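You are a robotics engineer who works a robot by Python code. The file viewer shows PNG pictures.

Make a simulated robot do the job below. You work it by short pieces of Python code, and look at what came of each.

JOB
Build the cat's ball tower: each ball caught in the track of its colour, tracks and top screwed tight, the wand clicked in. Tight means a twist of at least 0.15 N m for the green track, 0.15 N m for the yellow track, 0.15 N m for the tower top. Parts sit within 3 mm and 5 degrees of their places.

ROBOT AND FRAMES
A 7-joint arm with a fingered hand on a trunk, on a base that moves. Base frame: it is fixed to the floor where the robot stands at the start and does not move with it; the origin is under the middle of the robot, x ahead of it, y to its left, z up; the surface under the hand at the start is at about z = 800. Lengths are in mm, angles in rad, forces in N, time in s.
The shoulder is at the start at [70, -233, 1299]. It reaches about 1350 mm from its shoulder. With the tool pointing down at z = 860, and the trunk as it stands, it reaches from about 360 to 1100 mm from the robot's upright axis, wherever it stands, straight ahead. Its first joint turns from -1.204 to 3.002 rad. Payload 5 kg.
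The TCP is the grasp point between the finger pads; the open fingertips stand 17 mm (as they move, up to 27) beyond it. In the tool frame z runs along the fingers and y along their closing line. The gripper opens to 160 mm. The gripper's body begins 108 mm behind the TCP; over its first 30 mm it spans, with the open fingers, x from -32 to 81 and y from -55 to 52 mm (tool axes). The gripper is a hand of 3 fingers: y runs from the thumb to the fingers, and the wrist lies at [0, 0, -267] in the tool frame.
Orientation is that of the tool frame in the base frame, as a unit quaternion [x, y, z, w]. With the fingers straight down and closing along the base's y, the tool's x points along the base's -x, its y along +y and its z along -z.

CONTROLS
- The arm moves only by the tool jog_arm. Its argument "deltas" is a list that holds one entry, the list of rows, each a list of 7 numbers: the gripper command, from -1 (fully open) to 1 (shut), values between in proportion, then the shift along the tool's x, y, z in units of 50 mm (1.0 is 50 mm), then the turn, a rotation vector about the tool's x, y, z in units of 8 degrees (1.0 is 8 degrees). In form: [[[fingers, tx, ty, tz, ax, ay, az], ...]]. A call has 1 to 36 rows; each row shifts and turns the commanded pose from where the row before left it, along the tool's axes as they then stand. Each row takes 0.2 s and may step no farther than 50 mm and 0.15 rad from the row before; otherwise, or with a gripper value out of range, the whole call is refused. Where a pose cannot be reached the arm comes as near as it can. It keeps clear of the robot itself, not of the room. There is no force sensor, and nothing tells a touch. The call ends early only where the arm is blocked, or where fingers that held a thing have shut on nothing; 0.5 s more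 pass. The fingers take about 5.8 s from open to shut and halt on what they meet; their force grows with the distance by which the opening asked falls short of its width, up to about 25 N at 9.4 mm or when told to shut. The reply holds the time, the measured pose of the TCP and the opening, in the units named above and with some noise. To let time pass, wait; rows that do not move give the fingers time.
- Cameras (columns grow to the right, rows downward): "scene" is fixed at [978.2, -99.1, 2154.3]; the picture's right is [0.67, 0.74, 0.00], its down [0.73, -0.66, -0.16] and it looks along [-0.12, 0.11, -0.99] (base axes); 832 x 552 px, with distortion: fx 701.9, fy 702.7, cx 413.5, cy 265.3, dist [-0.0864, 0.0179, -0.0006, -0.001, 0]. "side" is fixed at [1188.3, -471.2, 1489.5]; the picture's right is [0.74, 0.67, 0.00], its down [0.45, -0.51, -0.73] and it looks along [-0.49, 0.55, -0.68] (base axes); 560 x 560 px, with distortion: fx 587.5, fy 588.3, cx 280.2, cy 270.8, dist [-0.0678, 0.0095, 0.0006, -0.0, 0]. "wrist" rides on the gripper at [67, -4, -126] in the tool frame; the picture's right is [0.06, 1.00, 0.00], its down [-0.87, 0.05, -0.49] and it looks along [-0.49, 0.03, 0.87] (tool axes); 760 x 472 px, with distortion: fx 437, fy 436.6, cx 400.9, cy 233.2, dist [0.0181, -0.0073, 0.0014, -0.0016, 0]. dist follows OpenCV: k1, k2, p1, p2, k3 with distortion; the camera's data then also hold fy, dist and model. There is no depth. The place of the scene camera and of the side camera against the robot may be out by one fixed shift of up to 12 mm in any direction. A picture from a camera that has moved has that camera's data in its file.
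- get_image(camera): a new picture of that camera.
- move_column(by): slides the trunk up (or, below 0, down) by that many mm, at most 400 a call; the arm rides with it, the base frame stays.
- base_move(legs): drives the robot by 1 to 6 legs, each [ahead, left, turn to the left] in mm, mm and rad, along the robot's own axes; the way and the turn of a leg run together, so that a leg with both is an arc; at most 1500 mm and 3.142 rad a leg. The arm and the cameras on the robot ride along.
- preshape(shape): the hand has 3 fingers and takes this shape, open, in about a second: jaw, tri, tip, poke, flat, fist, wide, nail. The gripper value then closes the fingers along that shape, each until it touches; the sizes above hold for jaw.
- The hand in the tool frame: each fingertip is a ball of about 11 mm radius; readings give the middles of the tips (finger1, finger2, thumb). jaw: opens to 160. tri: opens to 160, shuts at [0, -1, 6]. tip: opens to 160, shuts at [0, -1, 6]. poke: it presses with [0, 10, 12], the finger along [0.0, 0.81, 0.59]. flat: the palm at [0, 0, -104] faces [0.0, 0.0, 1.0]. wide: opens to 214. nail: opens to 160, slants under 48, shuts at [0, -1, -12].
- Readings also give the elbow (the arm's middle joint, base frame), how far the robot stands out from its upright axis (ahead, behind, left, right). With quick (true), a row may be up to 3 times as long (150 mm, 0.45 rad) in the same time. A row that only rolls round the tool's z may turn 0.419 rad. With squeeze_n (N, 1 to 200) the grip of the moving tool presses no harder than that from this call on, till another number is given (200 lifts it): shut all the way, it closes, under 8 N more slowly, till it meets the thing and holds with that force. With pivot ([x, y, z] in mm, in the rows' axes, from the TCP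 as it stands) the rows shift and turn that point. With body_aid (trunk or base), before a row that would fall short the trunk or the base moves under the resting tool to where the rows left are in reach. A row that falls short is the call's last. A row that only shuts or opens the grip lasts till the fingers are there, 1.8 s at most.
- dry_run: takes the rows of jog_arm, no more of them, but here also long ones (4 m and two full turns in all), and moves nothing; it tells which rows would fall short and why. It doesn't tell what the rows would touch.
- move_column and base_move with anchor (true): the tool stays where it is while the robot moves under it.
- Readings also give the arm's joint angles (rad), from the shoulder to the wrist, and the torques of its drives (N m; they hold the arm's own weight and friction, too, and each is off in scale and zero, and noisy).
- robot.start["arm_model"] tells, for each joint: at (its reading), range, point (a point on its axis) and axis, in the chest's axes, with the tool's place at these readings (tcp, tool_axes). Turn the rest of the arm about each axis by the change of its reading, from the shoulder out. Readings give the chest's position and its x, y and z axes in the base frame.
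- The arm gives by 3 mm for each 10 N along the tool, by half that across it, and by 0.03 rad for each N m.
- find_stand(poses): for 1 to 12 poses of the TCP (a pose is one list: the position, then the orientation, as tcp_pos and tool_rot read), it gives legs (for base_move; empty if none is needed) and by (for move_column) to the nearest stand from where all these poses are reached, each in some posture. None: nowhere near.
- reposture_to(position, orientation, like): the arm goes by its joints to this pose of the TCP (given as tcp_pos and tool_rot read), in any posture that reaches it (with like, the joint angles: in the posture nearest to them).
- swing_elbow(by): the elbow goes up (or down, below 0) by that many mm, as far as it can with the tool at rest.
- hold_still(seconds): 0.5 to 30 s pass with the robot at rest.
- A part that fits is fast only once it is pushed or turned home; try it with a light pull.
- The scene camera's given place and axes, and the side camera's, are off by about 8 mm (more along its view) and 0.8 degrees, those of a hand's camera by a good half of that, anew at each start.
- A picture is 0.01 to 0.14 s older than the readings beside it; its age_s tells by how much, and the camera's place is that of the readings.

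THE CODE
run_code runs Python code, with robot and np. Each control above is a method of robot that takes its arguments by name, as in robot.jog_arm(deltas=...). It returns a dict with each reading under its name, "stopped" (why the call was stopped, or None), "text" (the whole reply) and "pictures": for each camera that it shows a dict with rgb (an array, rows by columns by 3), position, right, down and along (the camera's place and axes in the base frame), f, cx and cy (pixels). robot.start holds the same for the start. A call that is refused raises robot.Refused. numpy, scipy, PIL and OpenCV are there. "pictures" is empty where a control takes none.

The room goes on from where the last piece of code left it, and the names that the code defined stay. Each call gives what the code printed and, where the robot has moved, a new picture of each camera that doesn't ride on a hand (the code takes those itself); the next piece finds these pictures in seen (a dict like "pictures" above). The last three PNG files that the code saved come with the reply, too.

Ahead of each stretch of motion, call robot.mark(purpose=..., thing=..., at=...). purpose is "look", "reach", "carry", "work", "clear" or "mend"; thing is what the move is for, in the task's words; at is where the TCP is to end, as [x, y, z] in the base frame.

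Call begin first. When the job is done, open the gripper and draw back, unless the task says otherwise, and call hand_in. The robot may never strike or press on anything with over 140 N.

Request:
begin()

```text
The code runs in /workdir/runs/start0.
time: 0.0
tcp_pos: [677.8, 150.4, 1066.6]
tool_rot: [0.0, 1.0, 0.0, 0.0]
finger_gap: 159.7
shape: jaw
fingertips: [[15.0, 90.9, 7.1], [-14.9, 89.9, 7.8], [0.6, -91.9, 5.1]]
joint angles: [1.991, 0.119, -1.827, 1.758, -1.292, 0.368, 1.637]
joint torques: [46.17, 1.87, 14.43, -6.81, 0.43, 0.01, 0.31]
elbow: [587.0, -262.5, 1522.0]
trunk travel left (down, up): [-689.0, 251.0]
robot x, y, heading: [0.3, 0.1, -0.003]
stands out: [729.0, 280.0, 280.0, 341.0]
chest position: [5.9, -1.5, 1299.5]
chest axes: [[1.0, 0.0, -0.0048], [0.0, 1.0, 0.0015], [0.0048, -0.0015, 1.0]]
at 0 s; pictures: scene, side
```

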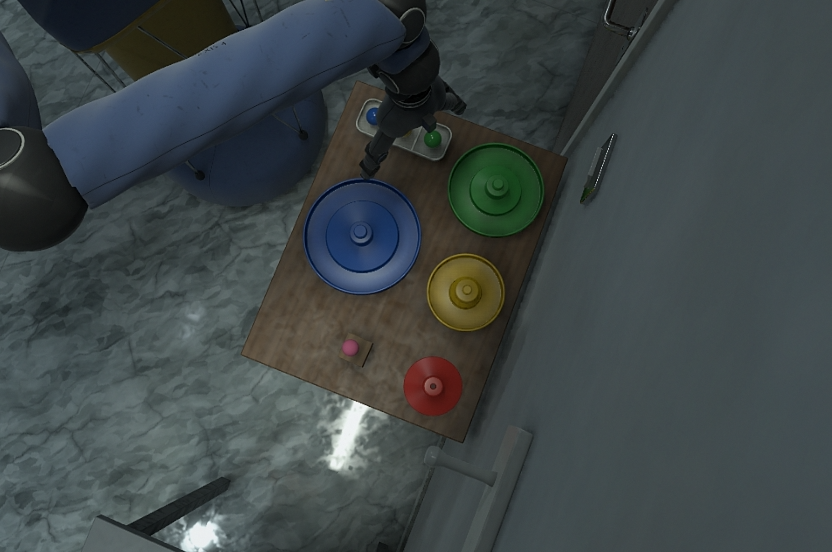

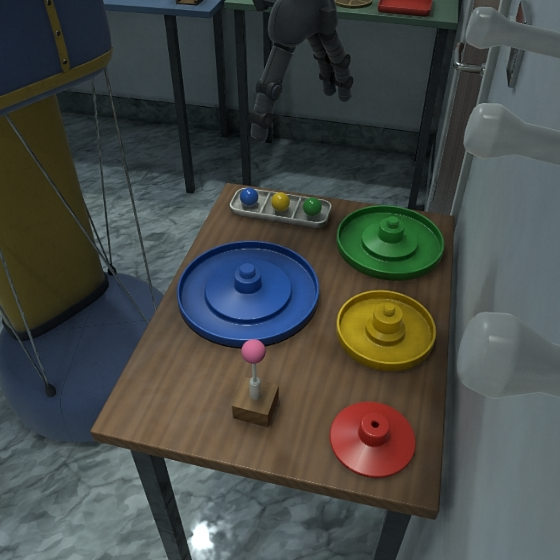

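```python
import cv2, json
from PIL import Image
print(robot.start.keys())
print(robot.start['arm_model'])
print([m for m in dir(robot) if not m.startswith('_')])
P={}
for c in ['scene','side','wrist']:
    r=robot.get_image(camera=c)
    P[c]=r['pictures'][c]
    print({k:v for k,v in P[c].items() if k!='rgb'})
def crop(p,box,s,name):
    im=Image.fromarray(np.asarray(p['rgb'] if isinstance(p,dict) else p).astype(np.uint8)).crop(box)
    im=im.resize((int(im.width*s),int(im.height*s)),Image.BICUBIC); im.save(name)
crop(P['scene'],(230,60,590,460),3,'a.png')
crop(P['side'],(150,170,470,490),4,'b.png')
crop(P['wrist'],(0,0,760,472),1.7,'c.png')
```

```text
dict_keys(['stopped', 'text', 'time', 'tcp_pos', 'tool_rot', 'finger_gap', 'shape', 'fingertips', 'joint angles', 'joint torques', 'elbow', 'trunk travel left (down, up)', 'robot x, y, heading', 'stands out', 'chest position', 'chest axes', 'pictures', 'arm_model'])
{'at': [1.99125, 0.11781, -1.82788, 1.75685, -1.29154, 0.36861, 1.63712], 'range': [[-1.15192, 2.96706], [-0.40143, 2.56563], [-2.56563, 2.56563], [0.03491, 2.51327], [-1.46608, 1.46608], [-2.00713, 2.00713], [-3.00197, 3.00197]], 'point': [[63.8, -143.4, 1.1], [63.8, -231.3, 1.2], [216.2, -251.0, 70.2], [579.6, -260.8, 224.4], [630.6, 151.0, 128.5], [665.2, 153.0, 40.9], [665.7, 152.9, -14.1]], 'axis': [[0.0, -1.0, 0.0015], [0.4125, -0.0013, -0.9109], [0.9046, -0.117, 0.4099], [-0.3717, 0.2538, 0.893], [0.9276, 0.0626, 0.3684], [-0.0663, 0.9978, -0.0025], [0.0087, -0.002, -1.0]], 'slides': [False, False, False, False, False, False, False], 'tcp': [667.5, 152.5, -225.8], 'tool_axes': [[-1.0, 0.0, -0.0087], [0.0, 1.0, -0.002], [0.0087, -0.002, -1.0]]}
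['Refused', 'start']
{'position': array([ 978.2,  -99.1, 2154.3]), 'right': array([0.6733, 0.7394, 0.    ]), 'down': array([ 0.7299, -0.6646, -0.1599]), 'along': array([-0.1183,  0.1077, -0.9871]), 'f': 701.9, 'cx': 413.5, 'cy': 265.3, 'fy': 702.7, 'dist': array([-0.0864,  0.0179, -0.0006, -0.001 ,  0.    ]), 'model': 'radial', 'age_s': 0.039}
{'position': array([1188.3, -471.2, 1489.5]), 'right': array([0.7438, 0.6684, 0.    ]), 'down': array([ 0.4548, -0.5061, -0.7328]), 'along': array([-0.4898,  0.545 , -0.6805]), 'f': 587.5, 'cx': 280.2, 'cy': 270.8, 'fy': 588.3, 'dist': array([-0.0678,  0.0095,  0.0006, -0.    ,  0.    ]), 'model': 'radial', 'age_s': 0.035}
{'position': array([ 610.1,  145.9, 1192.4]), 'right': array([-0.0628,  0.9981,  0.0011]), 'down': array([0.8702, 0.0541, 0.4897]), 'along': array([ 0.4887,  0.0318, -0.8719]), 'f': 437.0, 'cx': 400.9, 'cy': 233.2, 'fy': 436.6, 'dist': array([ 0.0181, -0.0073,  0.0014, -0.0016,  0.    ]), 'model': 'radial', 'age_s': 0.055}
at 0 s; pictures: a.png, b.png, c.png
```

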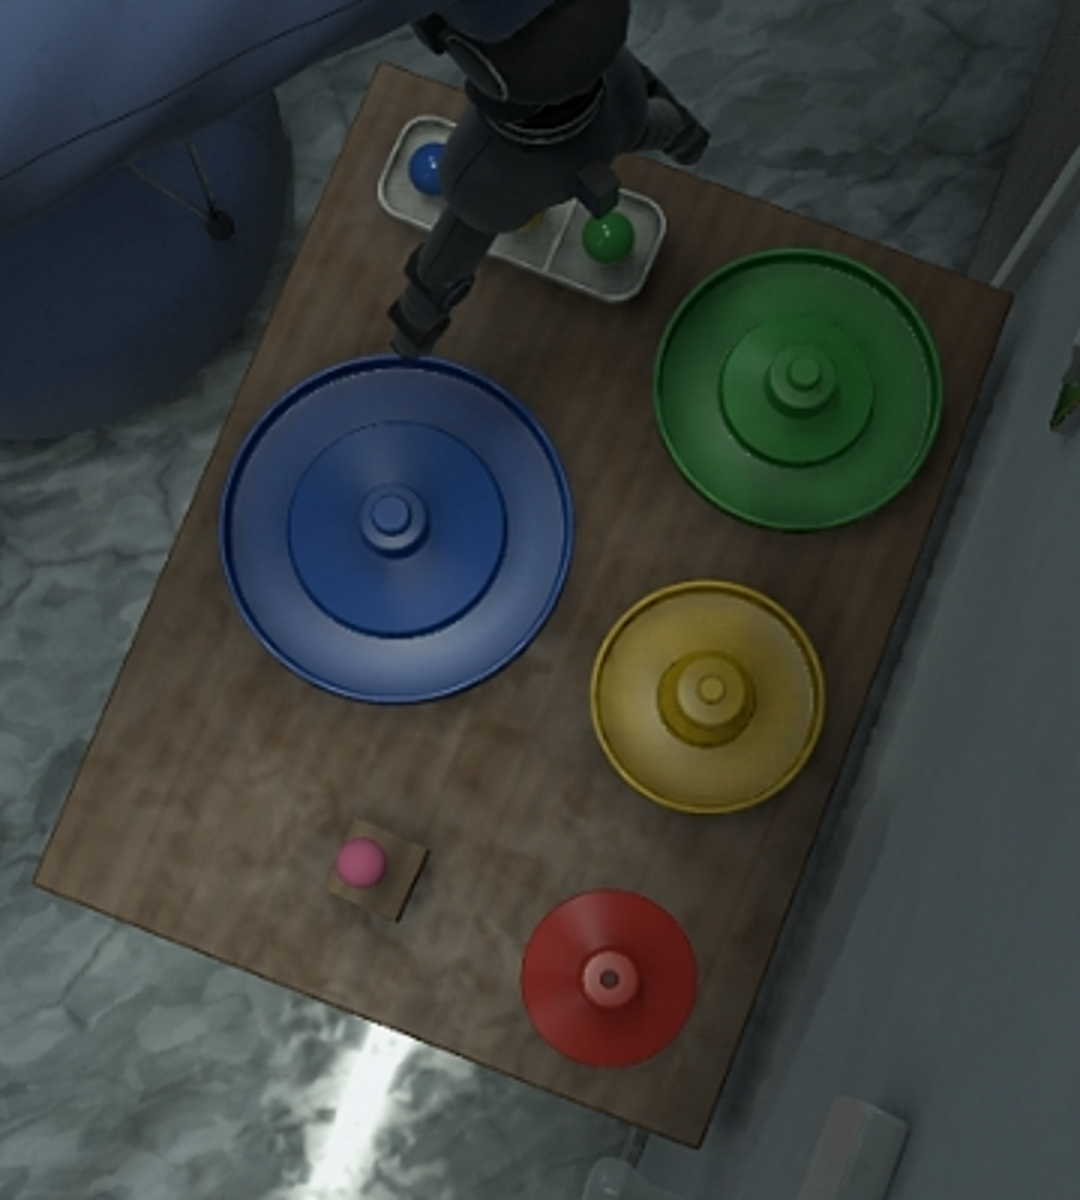

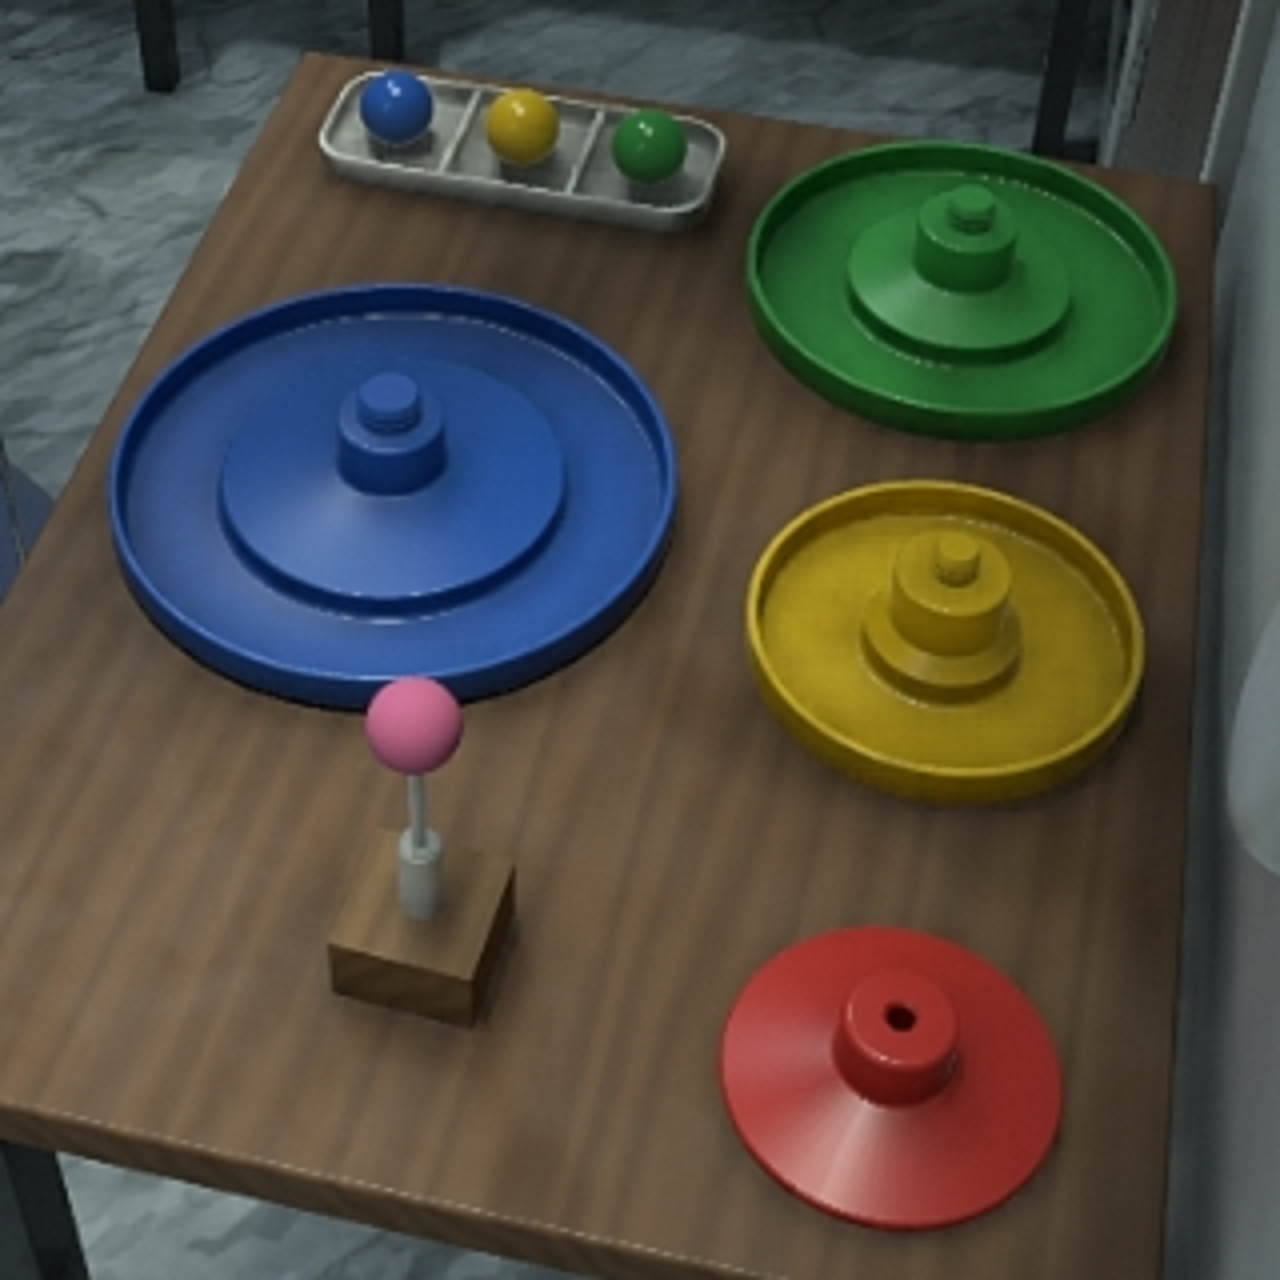

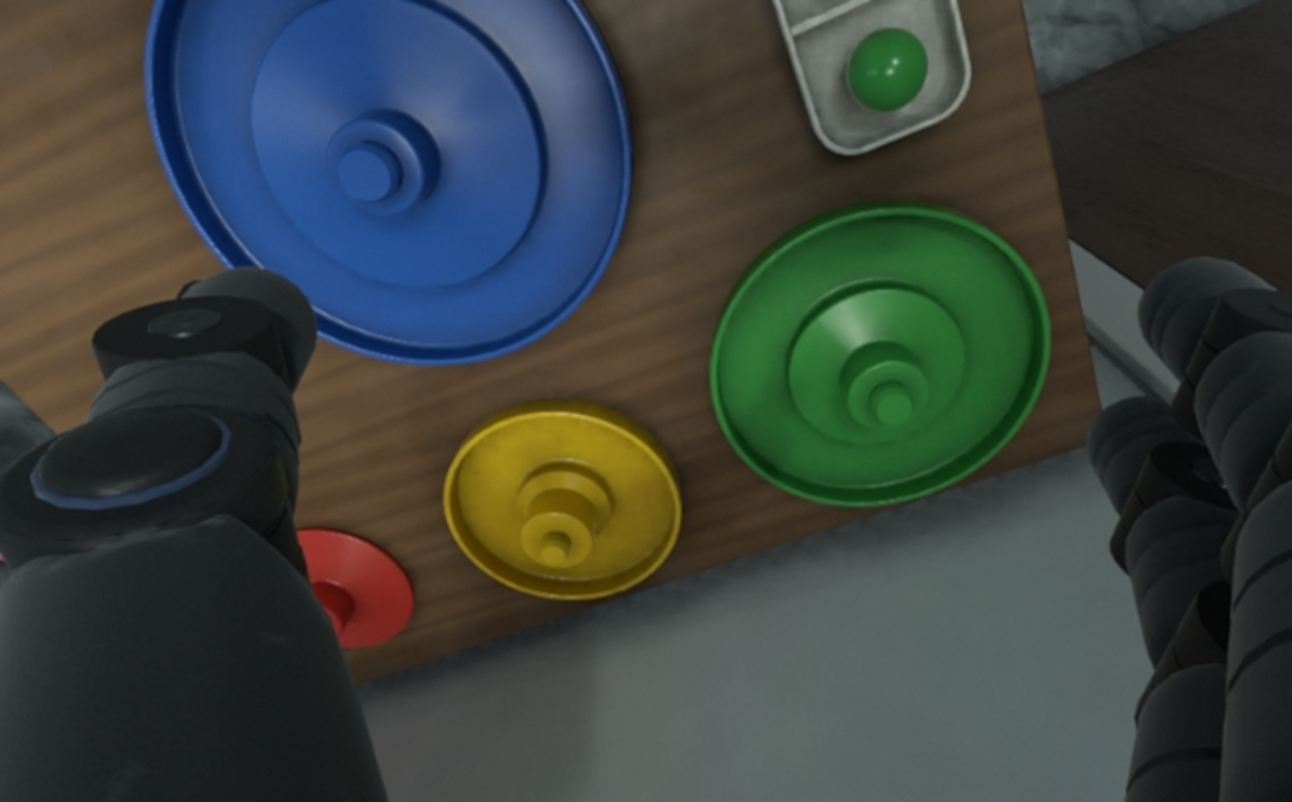

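```python
from scipy.spatial.transform import Rotation as Rot
from scipy.optimize import least_squares
def grab(c,n=6):
    ims=[];ps=[]
    for i in range(n):
        r=robot.get_image(camera=c); p=r['pictures'][c]; ims.append(p['rgb'].astype(float)); ps.append((p,r))
    q=dict(p); q['rgb']=np.mean(ims,0)
    for k in ['position','right','down','along']:
        q[k]=np.mean([a[k] for a,_ in ps],0)
    if 'tcp_pos' in r:
        q['tcp']=np.mean([b['tcp_pos'] for _,b in ps],0)
        q['rot']=Rot.from_quat([b['tool_rot'] for _,b in ps]).mean().as_matrix()
    q['r']={k:v for k,v in r.items() if k!='pictures'}
    return q
def camR(p):
    R=np.array([p['right'],p['down'],p['along']]).T
    u,s,vt=np.linalg.svd(R); return u@vt
def K(p): return np.array([[p['f'],0,p['cx']],[0,p['fy'],p['cy']],[0,0,1.]])
def proj(p,X):
    X=np.atleast_2d(X).astype(float)
    Y=(X-p['position'])@camR(p)
    x=Y[:,0]/Y[:,2]; y=Y[:,1]/Y[:,2]
    k1,k2,p1,p2,k3=p['dist']; r2=x*x+y*y
    d=1+k1*r2+k2*r2*r2+k3*r2**3
    xd=x*d+2*p1*x*y+p2*(r2+2*x*x); yd=y*d+p1*(r2+2*y*y)+2*p2*x*y
    return np.c_[p['f']*xd+p['cx'],p['fy']*yd+p['cy']]
def ray(p,uv):
    uv=np.atleast_2d(uv).astype(float)
    n=cv2.undistortPoints(uv.reshape(-1,1,2),K(p),np.array(p['dist'],float)).reshape(-1,2)
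    d=np.c_[n,np.ones(len(n))]@camR(p).T
    return d/np.linalg.norm(d,axis=1)[:,None]
def onz(p,uv,z):
    d=ray(p,uv); t=(z-p['position'][2])/d[:,2]
    return p['position']+d*t[:,None]
def tri(obs):
    A=np.zeros((3,3));b=np.zeros(3)
    for p,uv in obs:
        d=ray(p,uv)[0]; M=np.eye(3)-np.outer(d,d); A+=M;b+=M@p['position']
    X=np.linalg.solve(A,b)
    return X,[np.round(proj(p,X)[0]-uv,1) for p,uv in obs]
np.set_printoptions(precision=2,suppress=True,linewidth=160)
P0={c:grab(c,8) for c in ['scene','side','wrist']}
print(P0['wrist']['r'])
def crop(p,box,s,name,gamma=1.0,grid=0,pts=None,curves=None):
    a=np.asarray(p['rgb'] if isinstance(p,dict) else p).astype(np.float32)
    x0,y0,x1,y1=box
    a=a[y0:y1,x0:x1]
    a=cv2.resize(a,None,fx=s,fy=s,interpolation=cv2.INTER_CUBIC)
    a=(255*(np.clip(a,0,255)/255)**gamma).astype(np.uint8).copy()
    f=lambda u,v:(int(round(((u-x0+.5)*s-.5)*16)),int(round(((v-y0+.5)*s-.5)*16)))
    if grid:
        for u in range((x0//grid+1)*grid,x1,grid):
            X=int((u-x0+.5)*s); cv2.line(a,(X,0),(X,8),(255,255,255),1); cv2.putText(a,str(u),(X-12,20),0,.4,(255,255,255),1)
        for v in range((y0//grid+1)*grid,y1,grid):
            Y=int((v-y0+.5)*s); cv2.line(a,(0,Y),(8,Y),(255,255,255),1); cv2.putText(a,str(v),(10,Y+4),0,.4,(255,255,255),1)
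    if pts is not None:
        for u,v in pts: cv2.circle(a,f(u,v),24,(255,0,255),-1,cv2.LINE_AA,4)
    if curves is not None:
        for c in curves:
            for u,v in c: cv2.circle(a,f(u,v),12,(255,255,255),-1,cv2.LINE_AA,4)
    if name: Image.fromarray(a).save(name)
    return a
S,D,W=P0['scene'],P0['side'],P0['wrist']
sa=lambda x,y:np.array([230+(x+.5)/3-.5,60+(y+.5)/3-.5])
sb=lambda x,y:np.array([150+(x+.5)/4-.5,170+(y+.5)/4-.5])
sc=lambda x,y:np.array([(x+.5)/1.7-.5,(y+.5)/1.7-.5])
for n,o in dict(blue=[(S,sa(391,513)),(D,sb(388,391)),(W,sc(365,174))],green=[(S,sa(804,371)),(D,sb(972,200)),(W,sc(893,406))],yel=[(S,sa(711,688)),(D,sb(959,549)),(W,sc(554,552))],
  red=[(S,sa(609,978)),(D,sb(899,1016))],wand=[(S,sa(361,862)),(D,sb(414,725))],gb=[(S,sa(608,237)),(D,sb(649,146)),(W,sc(887,69))],bb=[(S,sa(434,168)),(D,sb(396,106))],
  c1=[(S,sa(381,62)),(D,sb(305,53))],c2=[(S,sa(1013,294)),(D,sb(1217,185))],c3=[(S,sa(699,1147)),(D,np.array([438,510]))],c4=[(S,sa(34,882)),(D,np.array([92,431]))]).items():
    print(n,tri(o[:2]), tri(o) if len(o)>2 else '')
crop(D,(170,230,330,350),8,'a.png',.7,10)
crop(D,(325,195,455,375),7,'b.png',.7,10)
crop(D,(220,330,430,480),6,'c.png',.7,10)
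```

```text
{'stopped': None, 'text': 'taken', 'taken': ''}
blue (array([700.29,   6.  , 863.32]), [array([-4.7, -0.6]), array([5.6, 0.5])]) (array([696.18,   9.38, 855.46]), [array([-4.5, -2.5]), array([5.4, 1.9]), array([-2. ,  2.2])])
green (array([805.84, 260.63, 865.49]), [array([-5.3, -1.6]), array([6.2, 0.7])]) (array([801.19, 267.66, 855.25]), [array([-4.9, -4.3]), array([5.4, 2.4]), array([-2.3,  3.3])])
yel (array([916.72,  80.84, 866.28]), [array([-3.6, -1.2]), array([4.9, 0.7])]) (array([913.28,  87.21, 853.52]), [array([-2.9, -4. ]), array([4.2, 3.2]), array([-2.2,  2.6])])
red (array([1006.89,  -83.65,  844.43]), [array([-2.5, -0.9]), array([3.9, 0.7])]) 
wand (array([ 859.21, -147.18,  926.74]), [array([-2.9, -0.4]), array([4.1, 0.4])]) 
gb (array([647.72, 236.68, 828.82]), [array([-5.8, -1.2]), array([6.2, 0.6])]) (array([642.93, 241.23, 822.01]), [array([-5.8, -3.2]), array([5.6, 1.4]), array([-2.2,  4.1])])
bb (array([533.98, 183.79, 825.52]), [array([-5.9, -0.8]), array([6.2, 0.5])]) 
c1 (array([442.49, 212.13, 799.89]), [array([-6.7, -0.7]), array([6.7, 0.5])]) 
c2 (array([852.16, 417.33, 808.12]), [array([-5.8, -2.1]), array([6.6, 0.7])]) 
c3 (array([1123.51, -111.48,  810.59]), [array([-1.9, -1. ]), array([3.4, 0.9])]) 
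c4 (array([ 715.23, -318.42,  794.5 ]), [array([-2.8,  0.2]), array([ 4.1, -0.1])])
at 0 s; pictures: a.png, b.png, c.png
```

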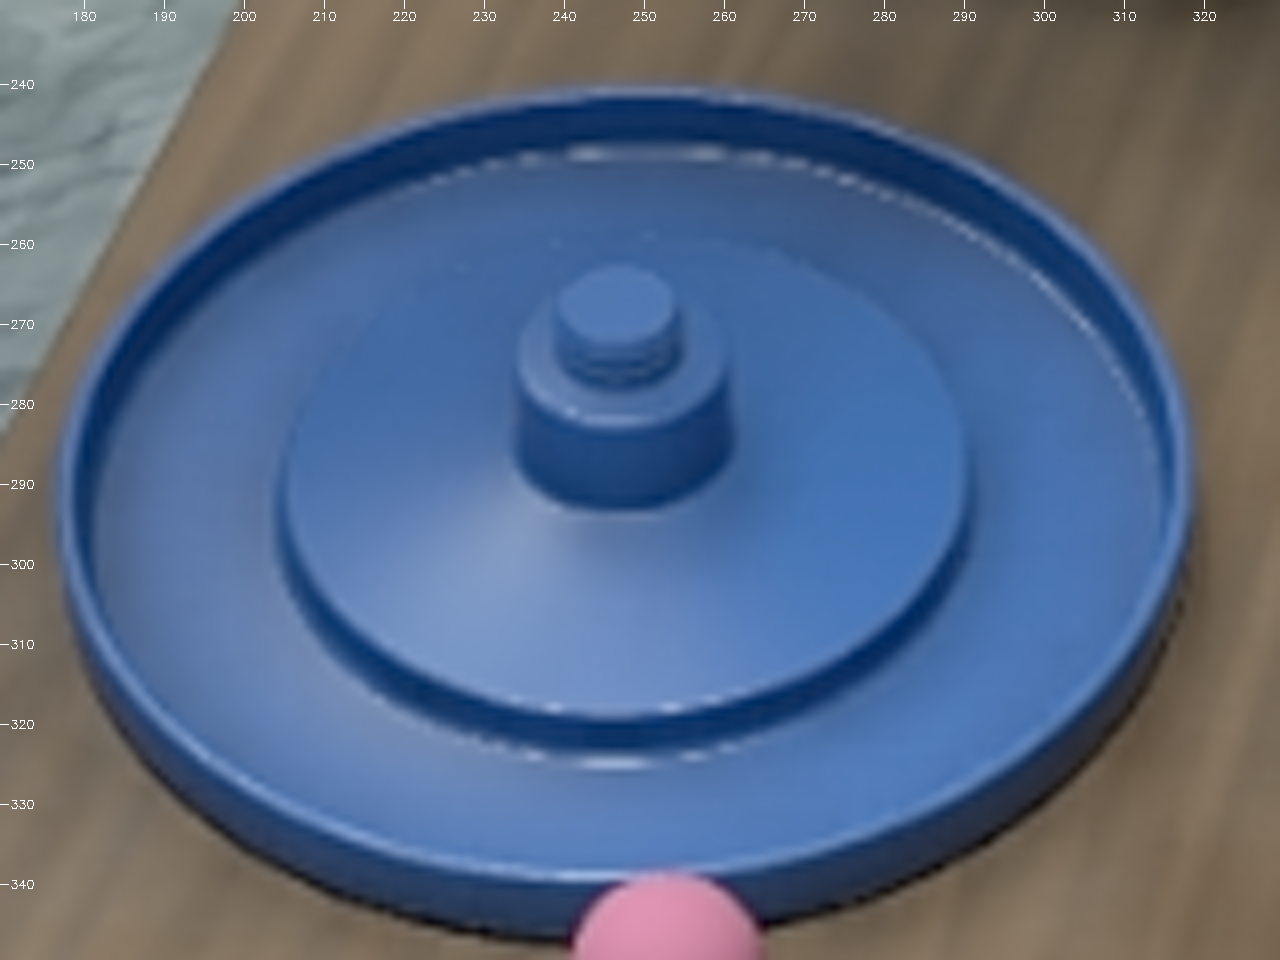

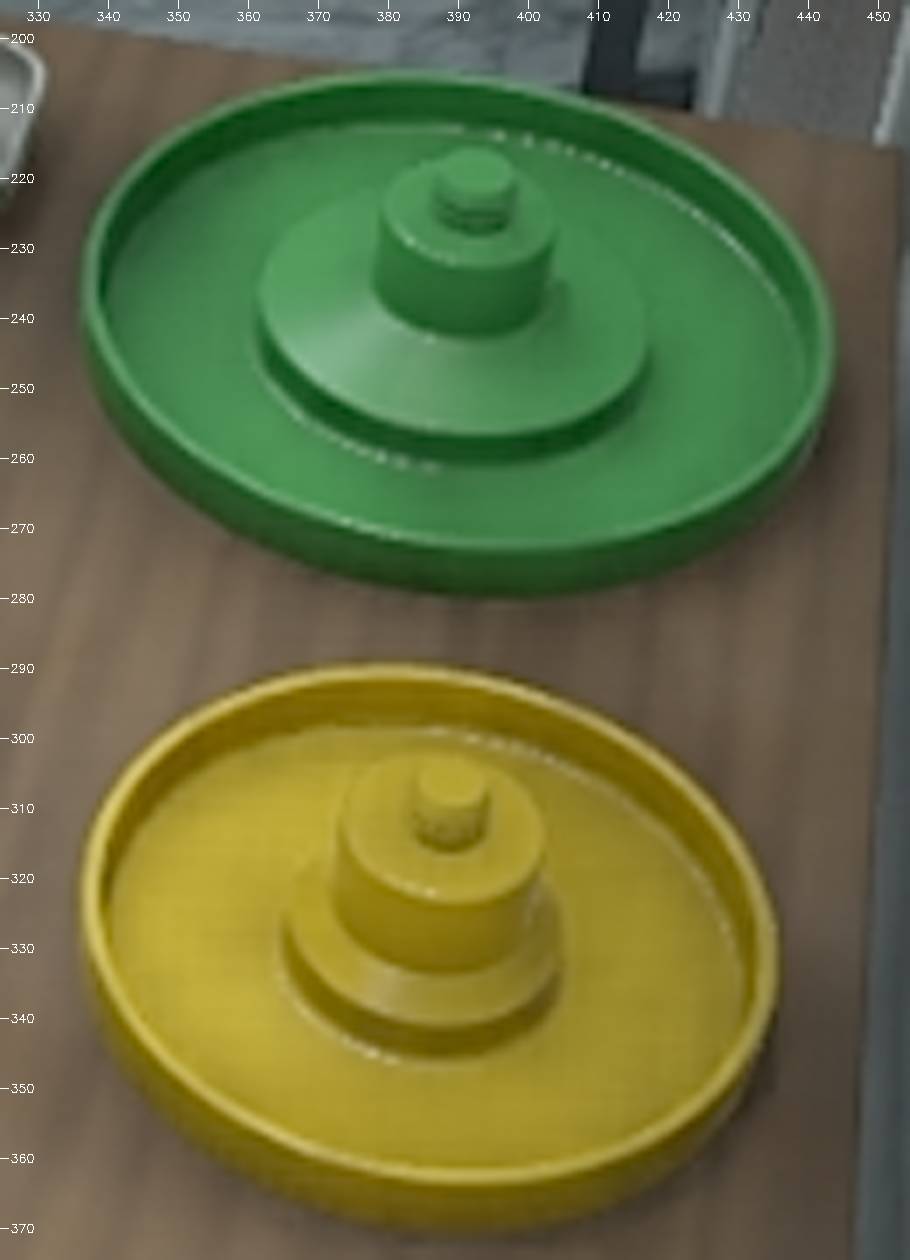

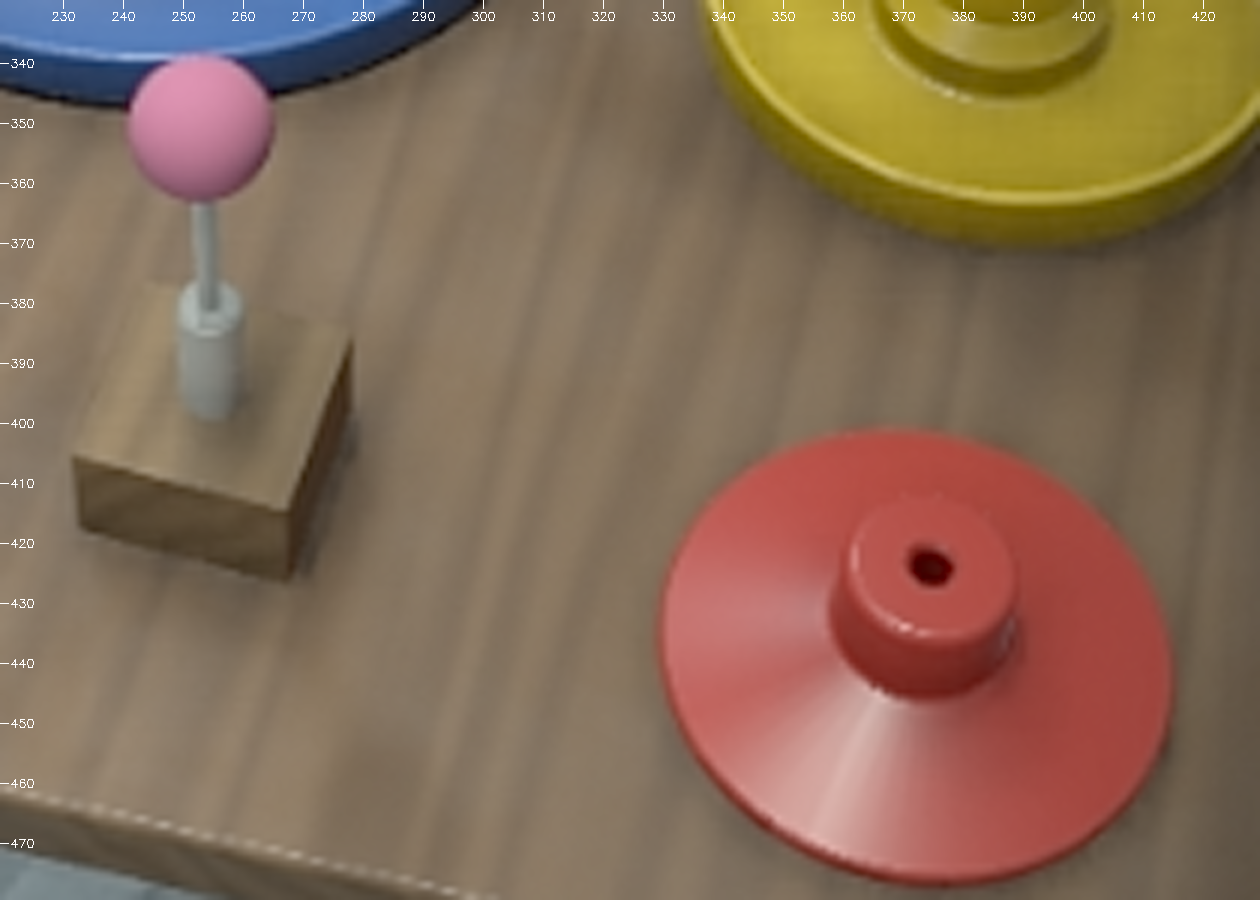

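```python
crop(S,(295,130,555,340),5,'a.png',.6,10)
crop(W,(70,0,390,230),4,'b.png',.7,20)
crop(W,(250,100,630,370),3.5,'c.png',.7,20)
```

```text
at 0 s; pictures: a.png, b.png, c.png
```

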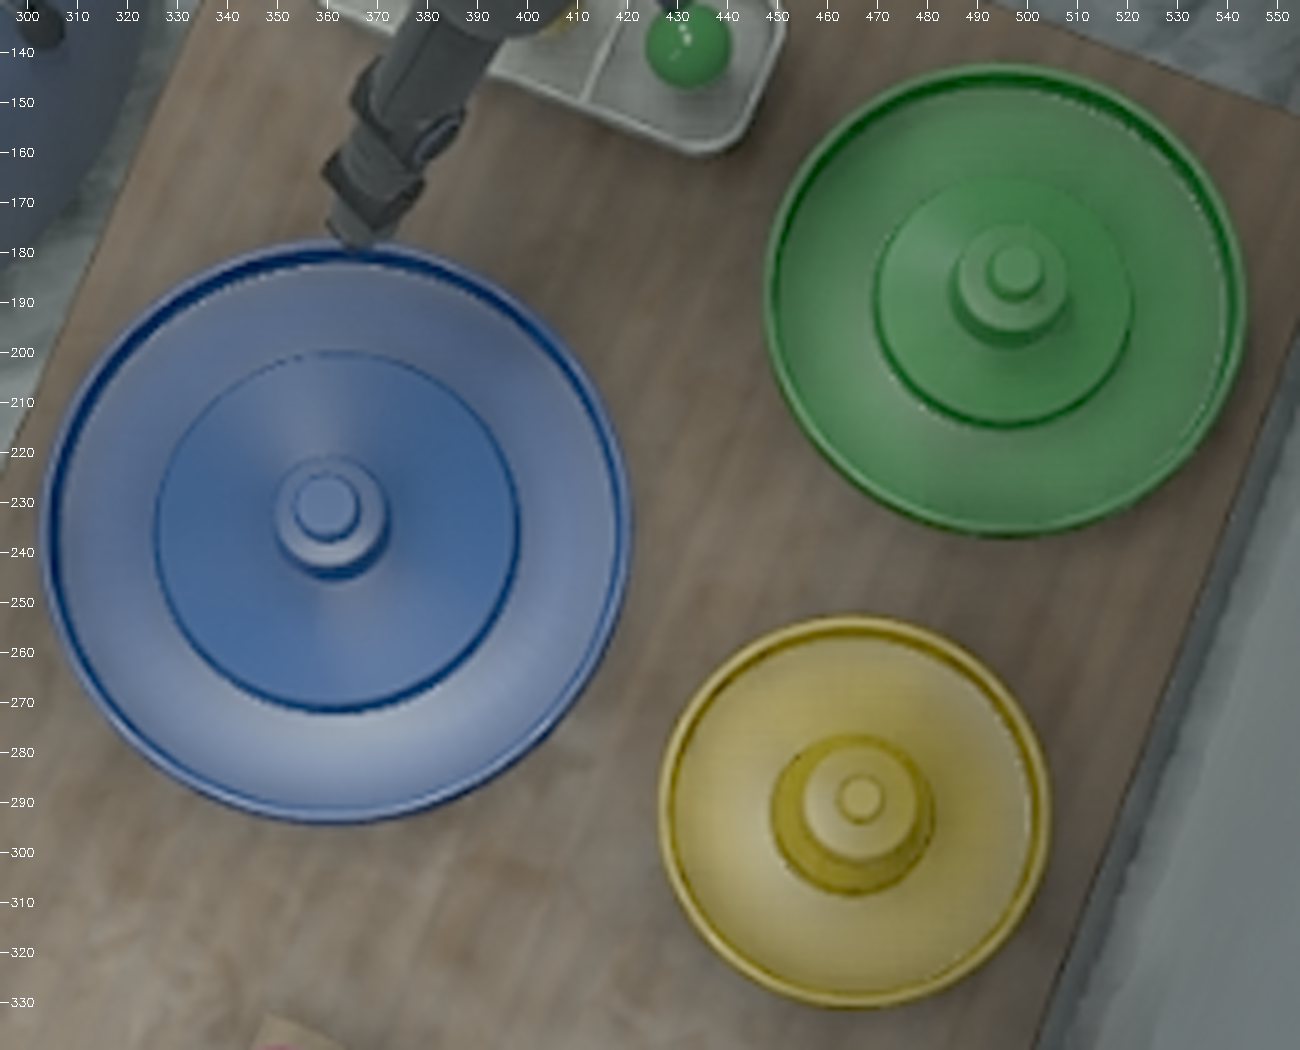

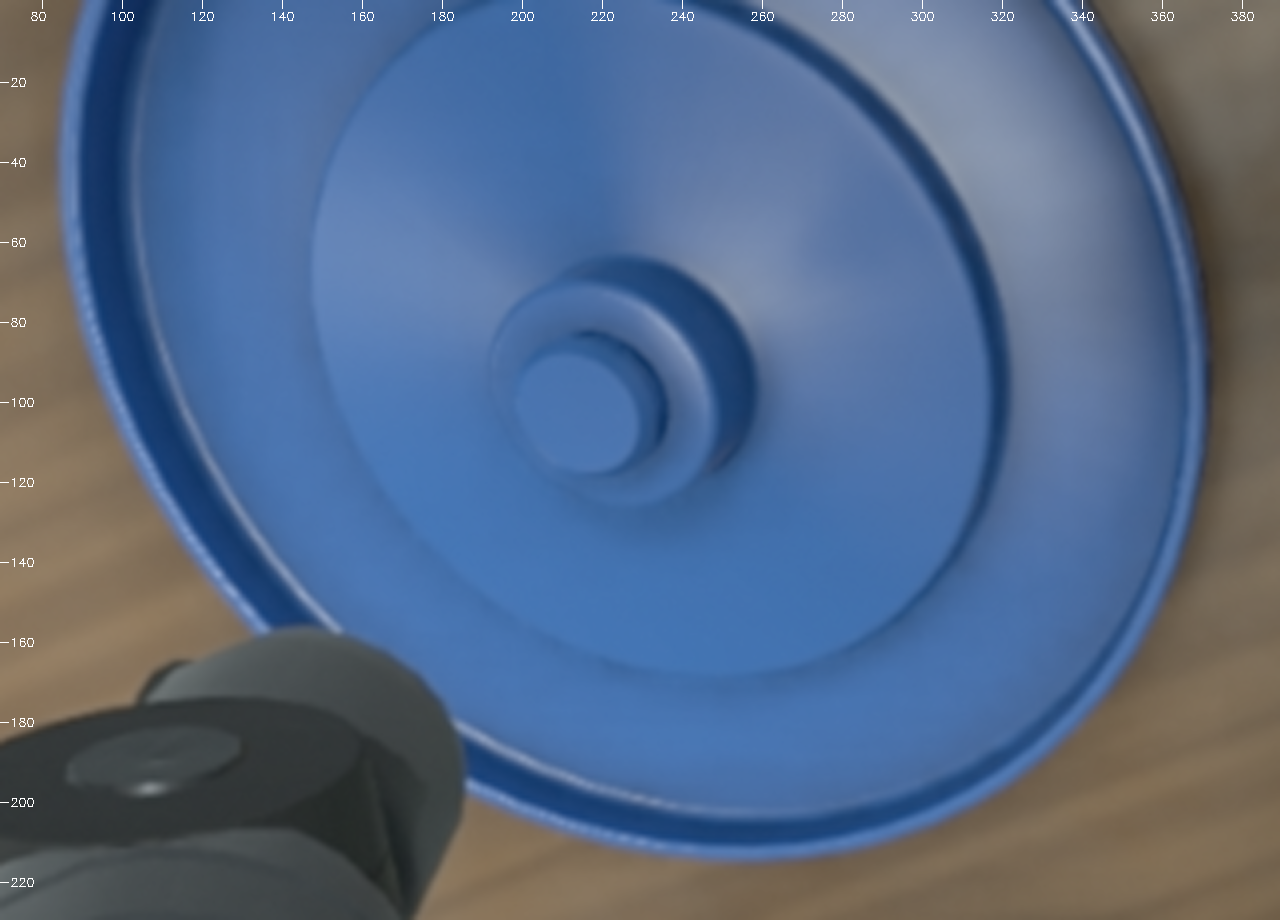

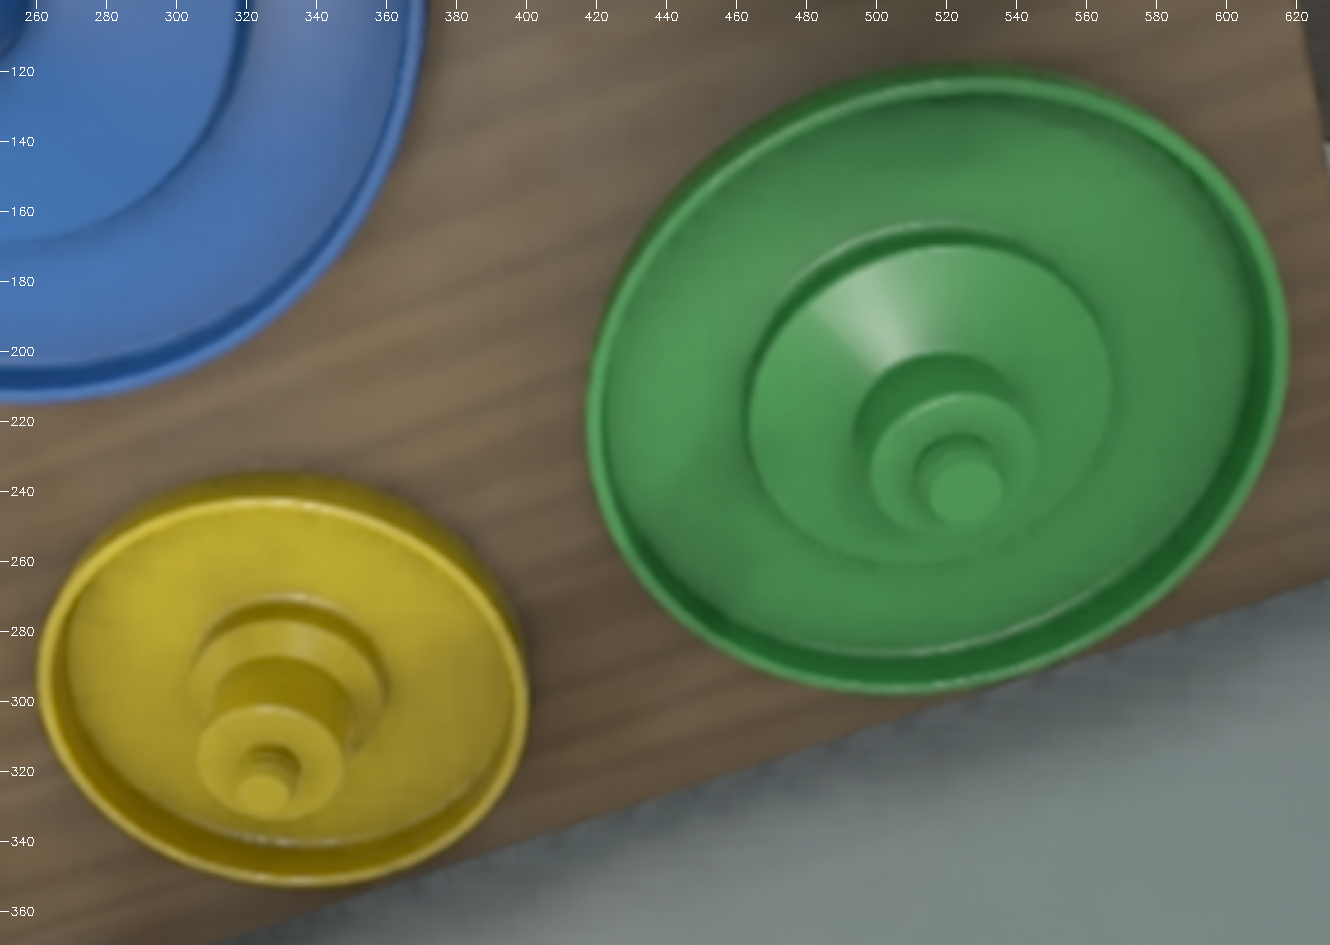

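```python
def cv(box,s): return lambda x,y:np.array([box[0]+(x+.5)/s-.5,box[1]+(y+.5)/s-.5])
s1=cv((295,130),5); w1=cv((70,0),4); w2=cv((250,100),3.5); d1=cv((170,230),8); d2=cv((325,195),7); d3=cv((220,330),6)
def tile(items,name,cols=4,h=12,s=12,g=.6):
    ims=[]
    for p,(u,v) in items:
        u0,v0=int(round(u))-h,int(round(v))-h
        ims.append(crop(p,(u0,v0,u0+2*h,v0+2*h),s,None,g,5,pts=[(u,v)]))
    while len(ims)%cols: ims.append(ims[0]*0)
    Image.fromarray(np.vstack([np.hstack(ims[i:i+cols]) for i in range(0,len(ims),cols)])).save(name)
tile([(S,sa(381,62)),(S,sa(1013,294)),(S,sa(699,1147)),(S,sa(34,882)),(D,sb(305,53)),(D,sb(1217,185)),(D,(438,510)),(D,(92,431)),
 (S,sa(609,978)),(S,sa(361,862)),(S,sa(608,237)),(S,sa(434,168)),(D,sb(649,146)),(D,sb(396,106)),(D,sb(522,126)),(D,sb(414,725))],'a.png',h=14,s=11)
crop(S,(320,320,480,430),8,'b.png',.6,10)
crop(D,(215,170,345,240),10,'c.png',.7,10)
```

```text
at 0 s; pictures: a.png, b.png, c.png
```

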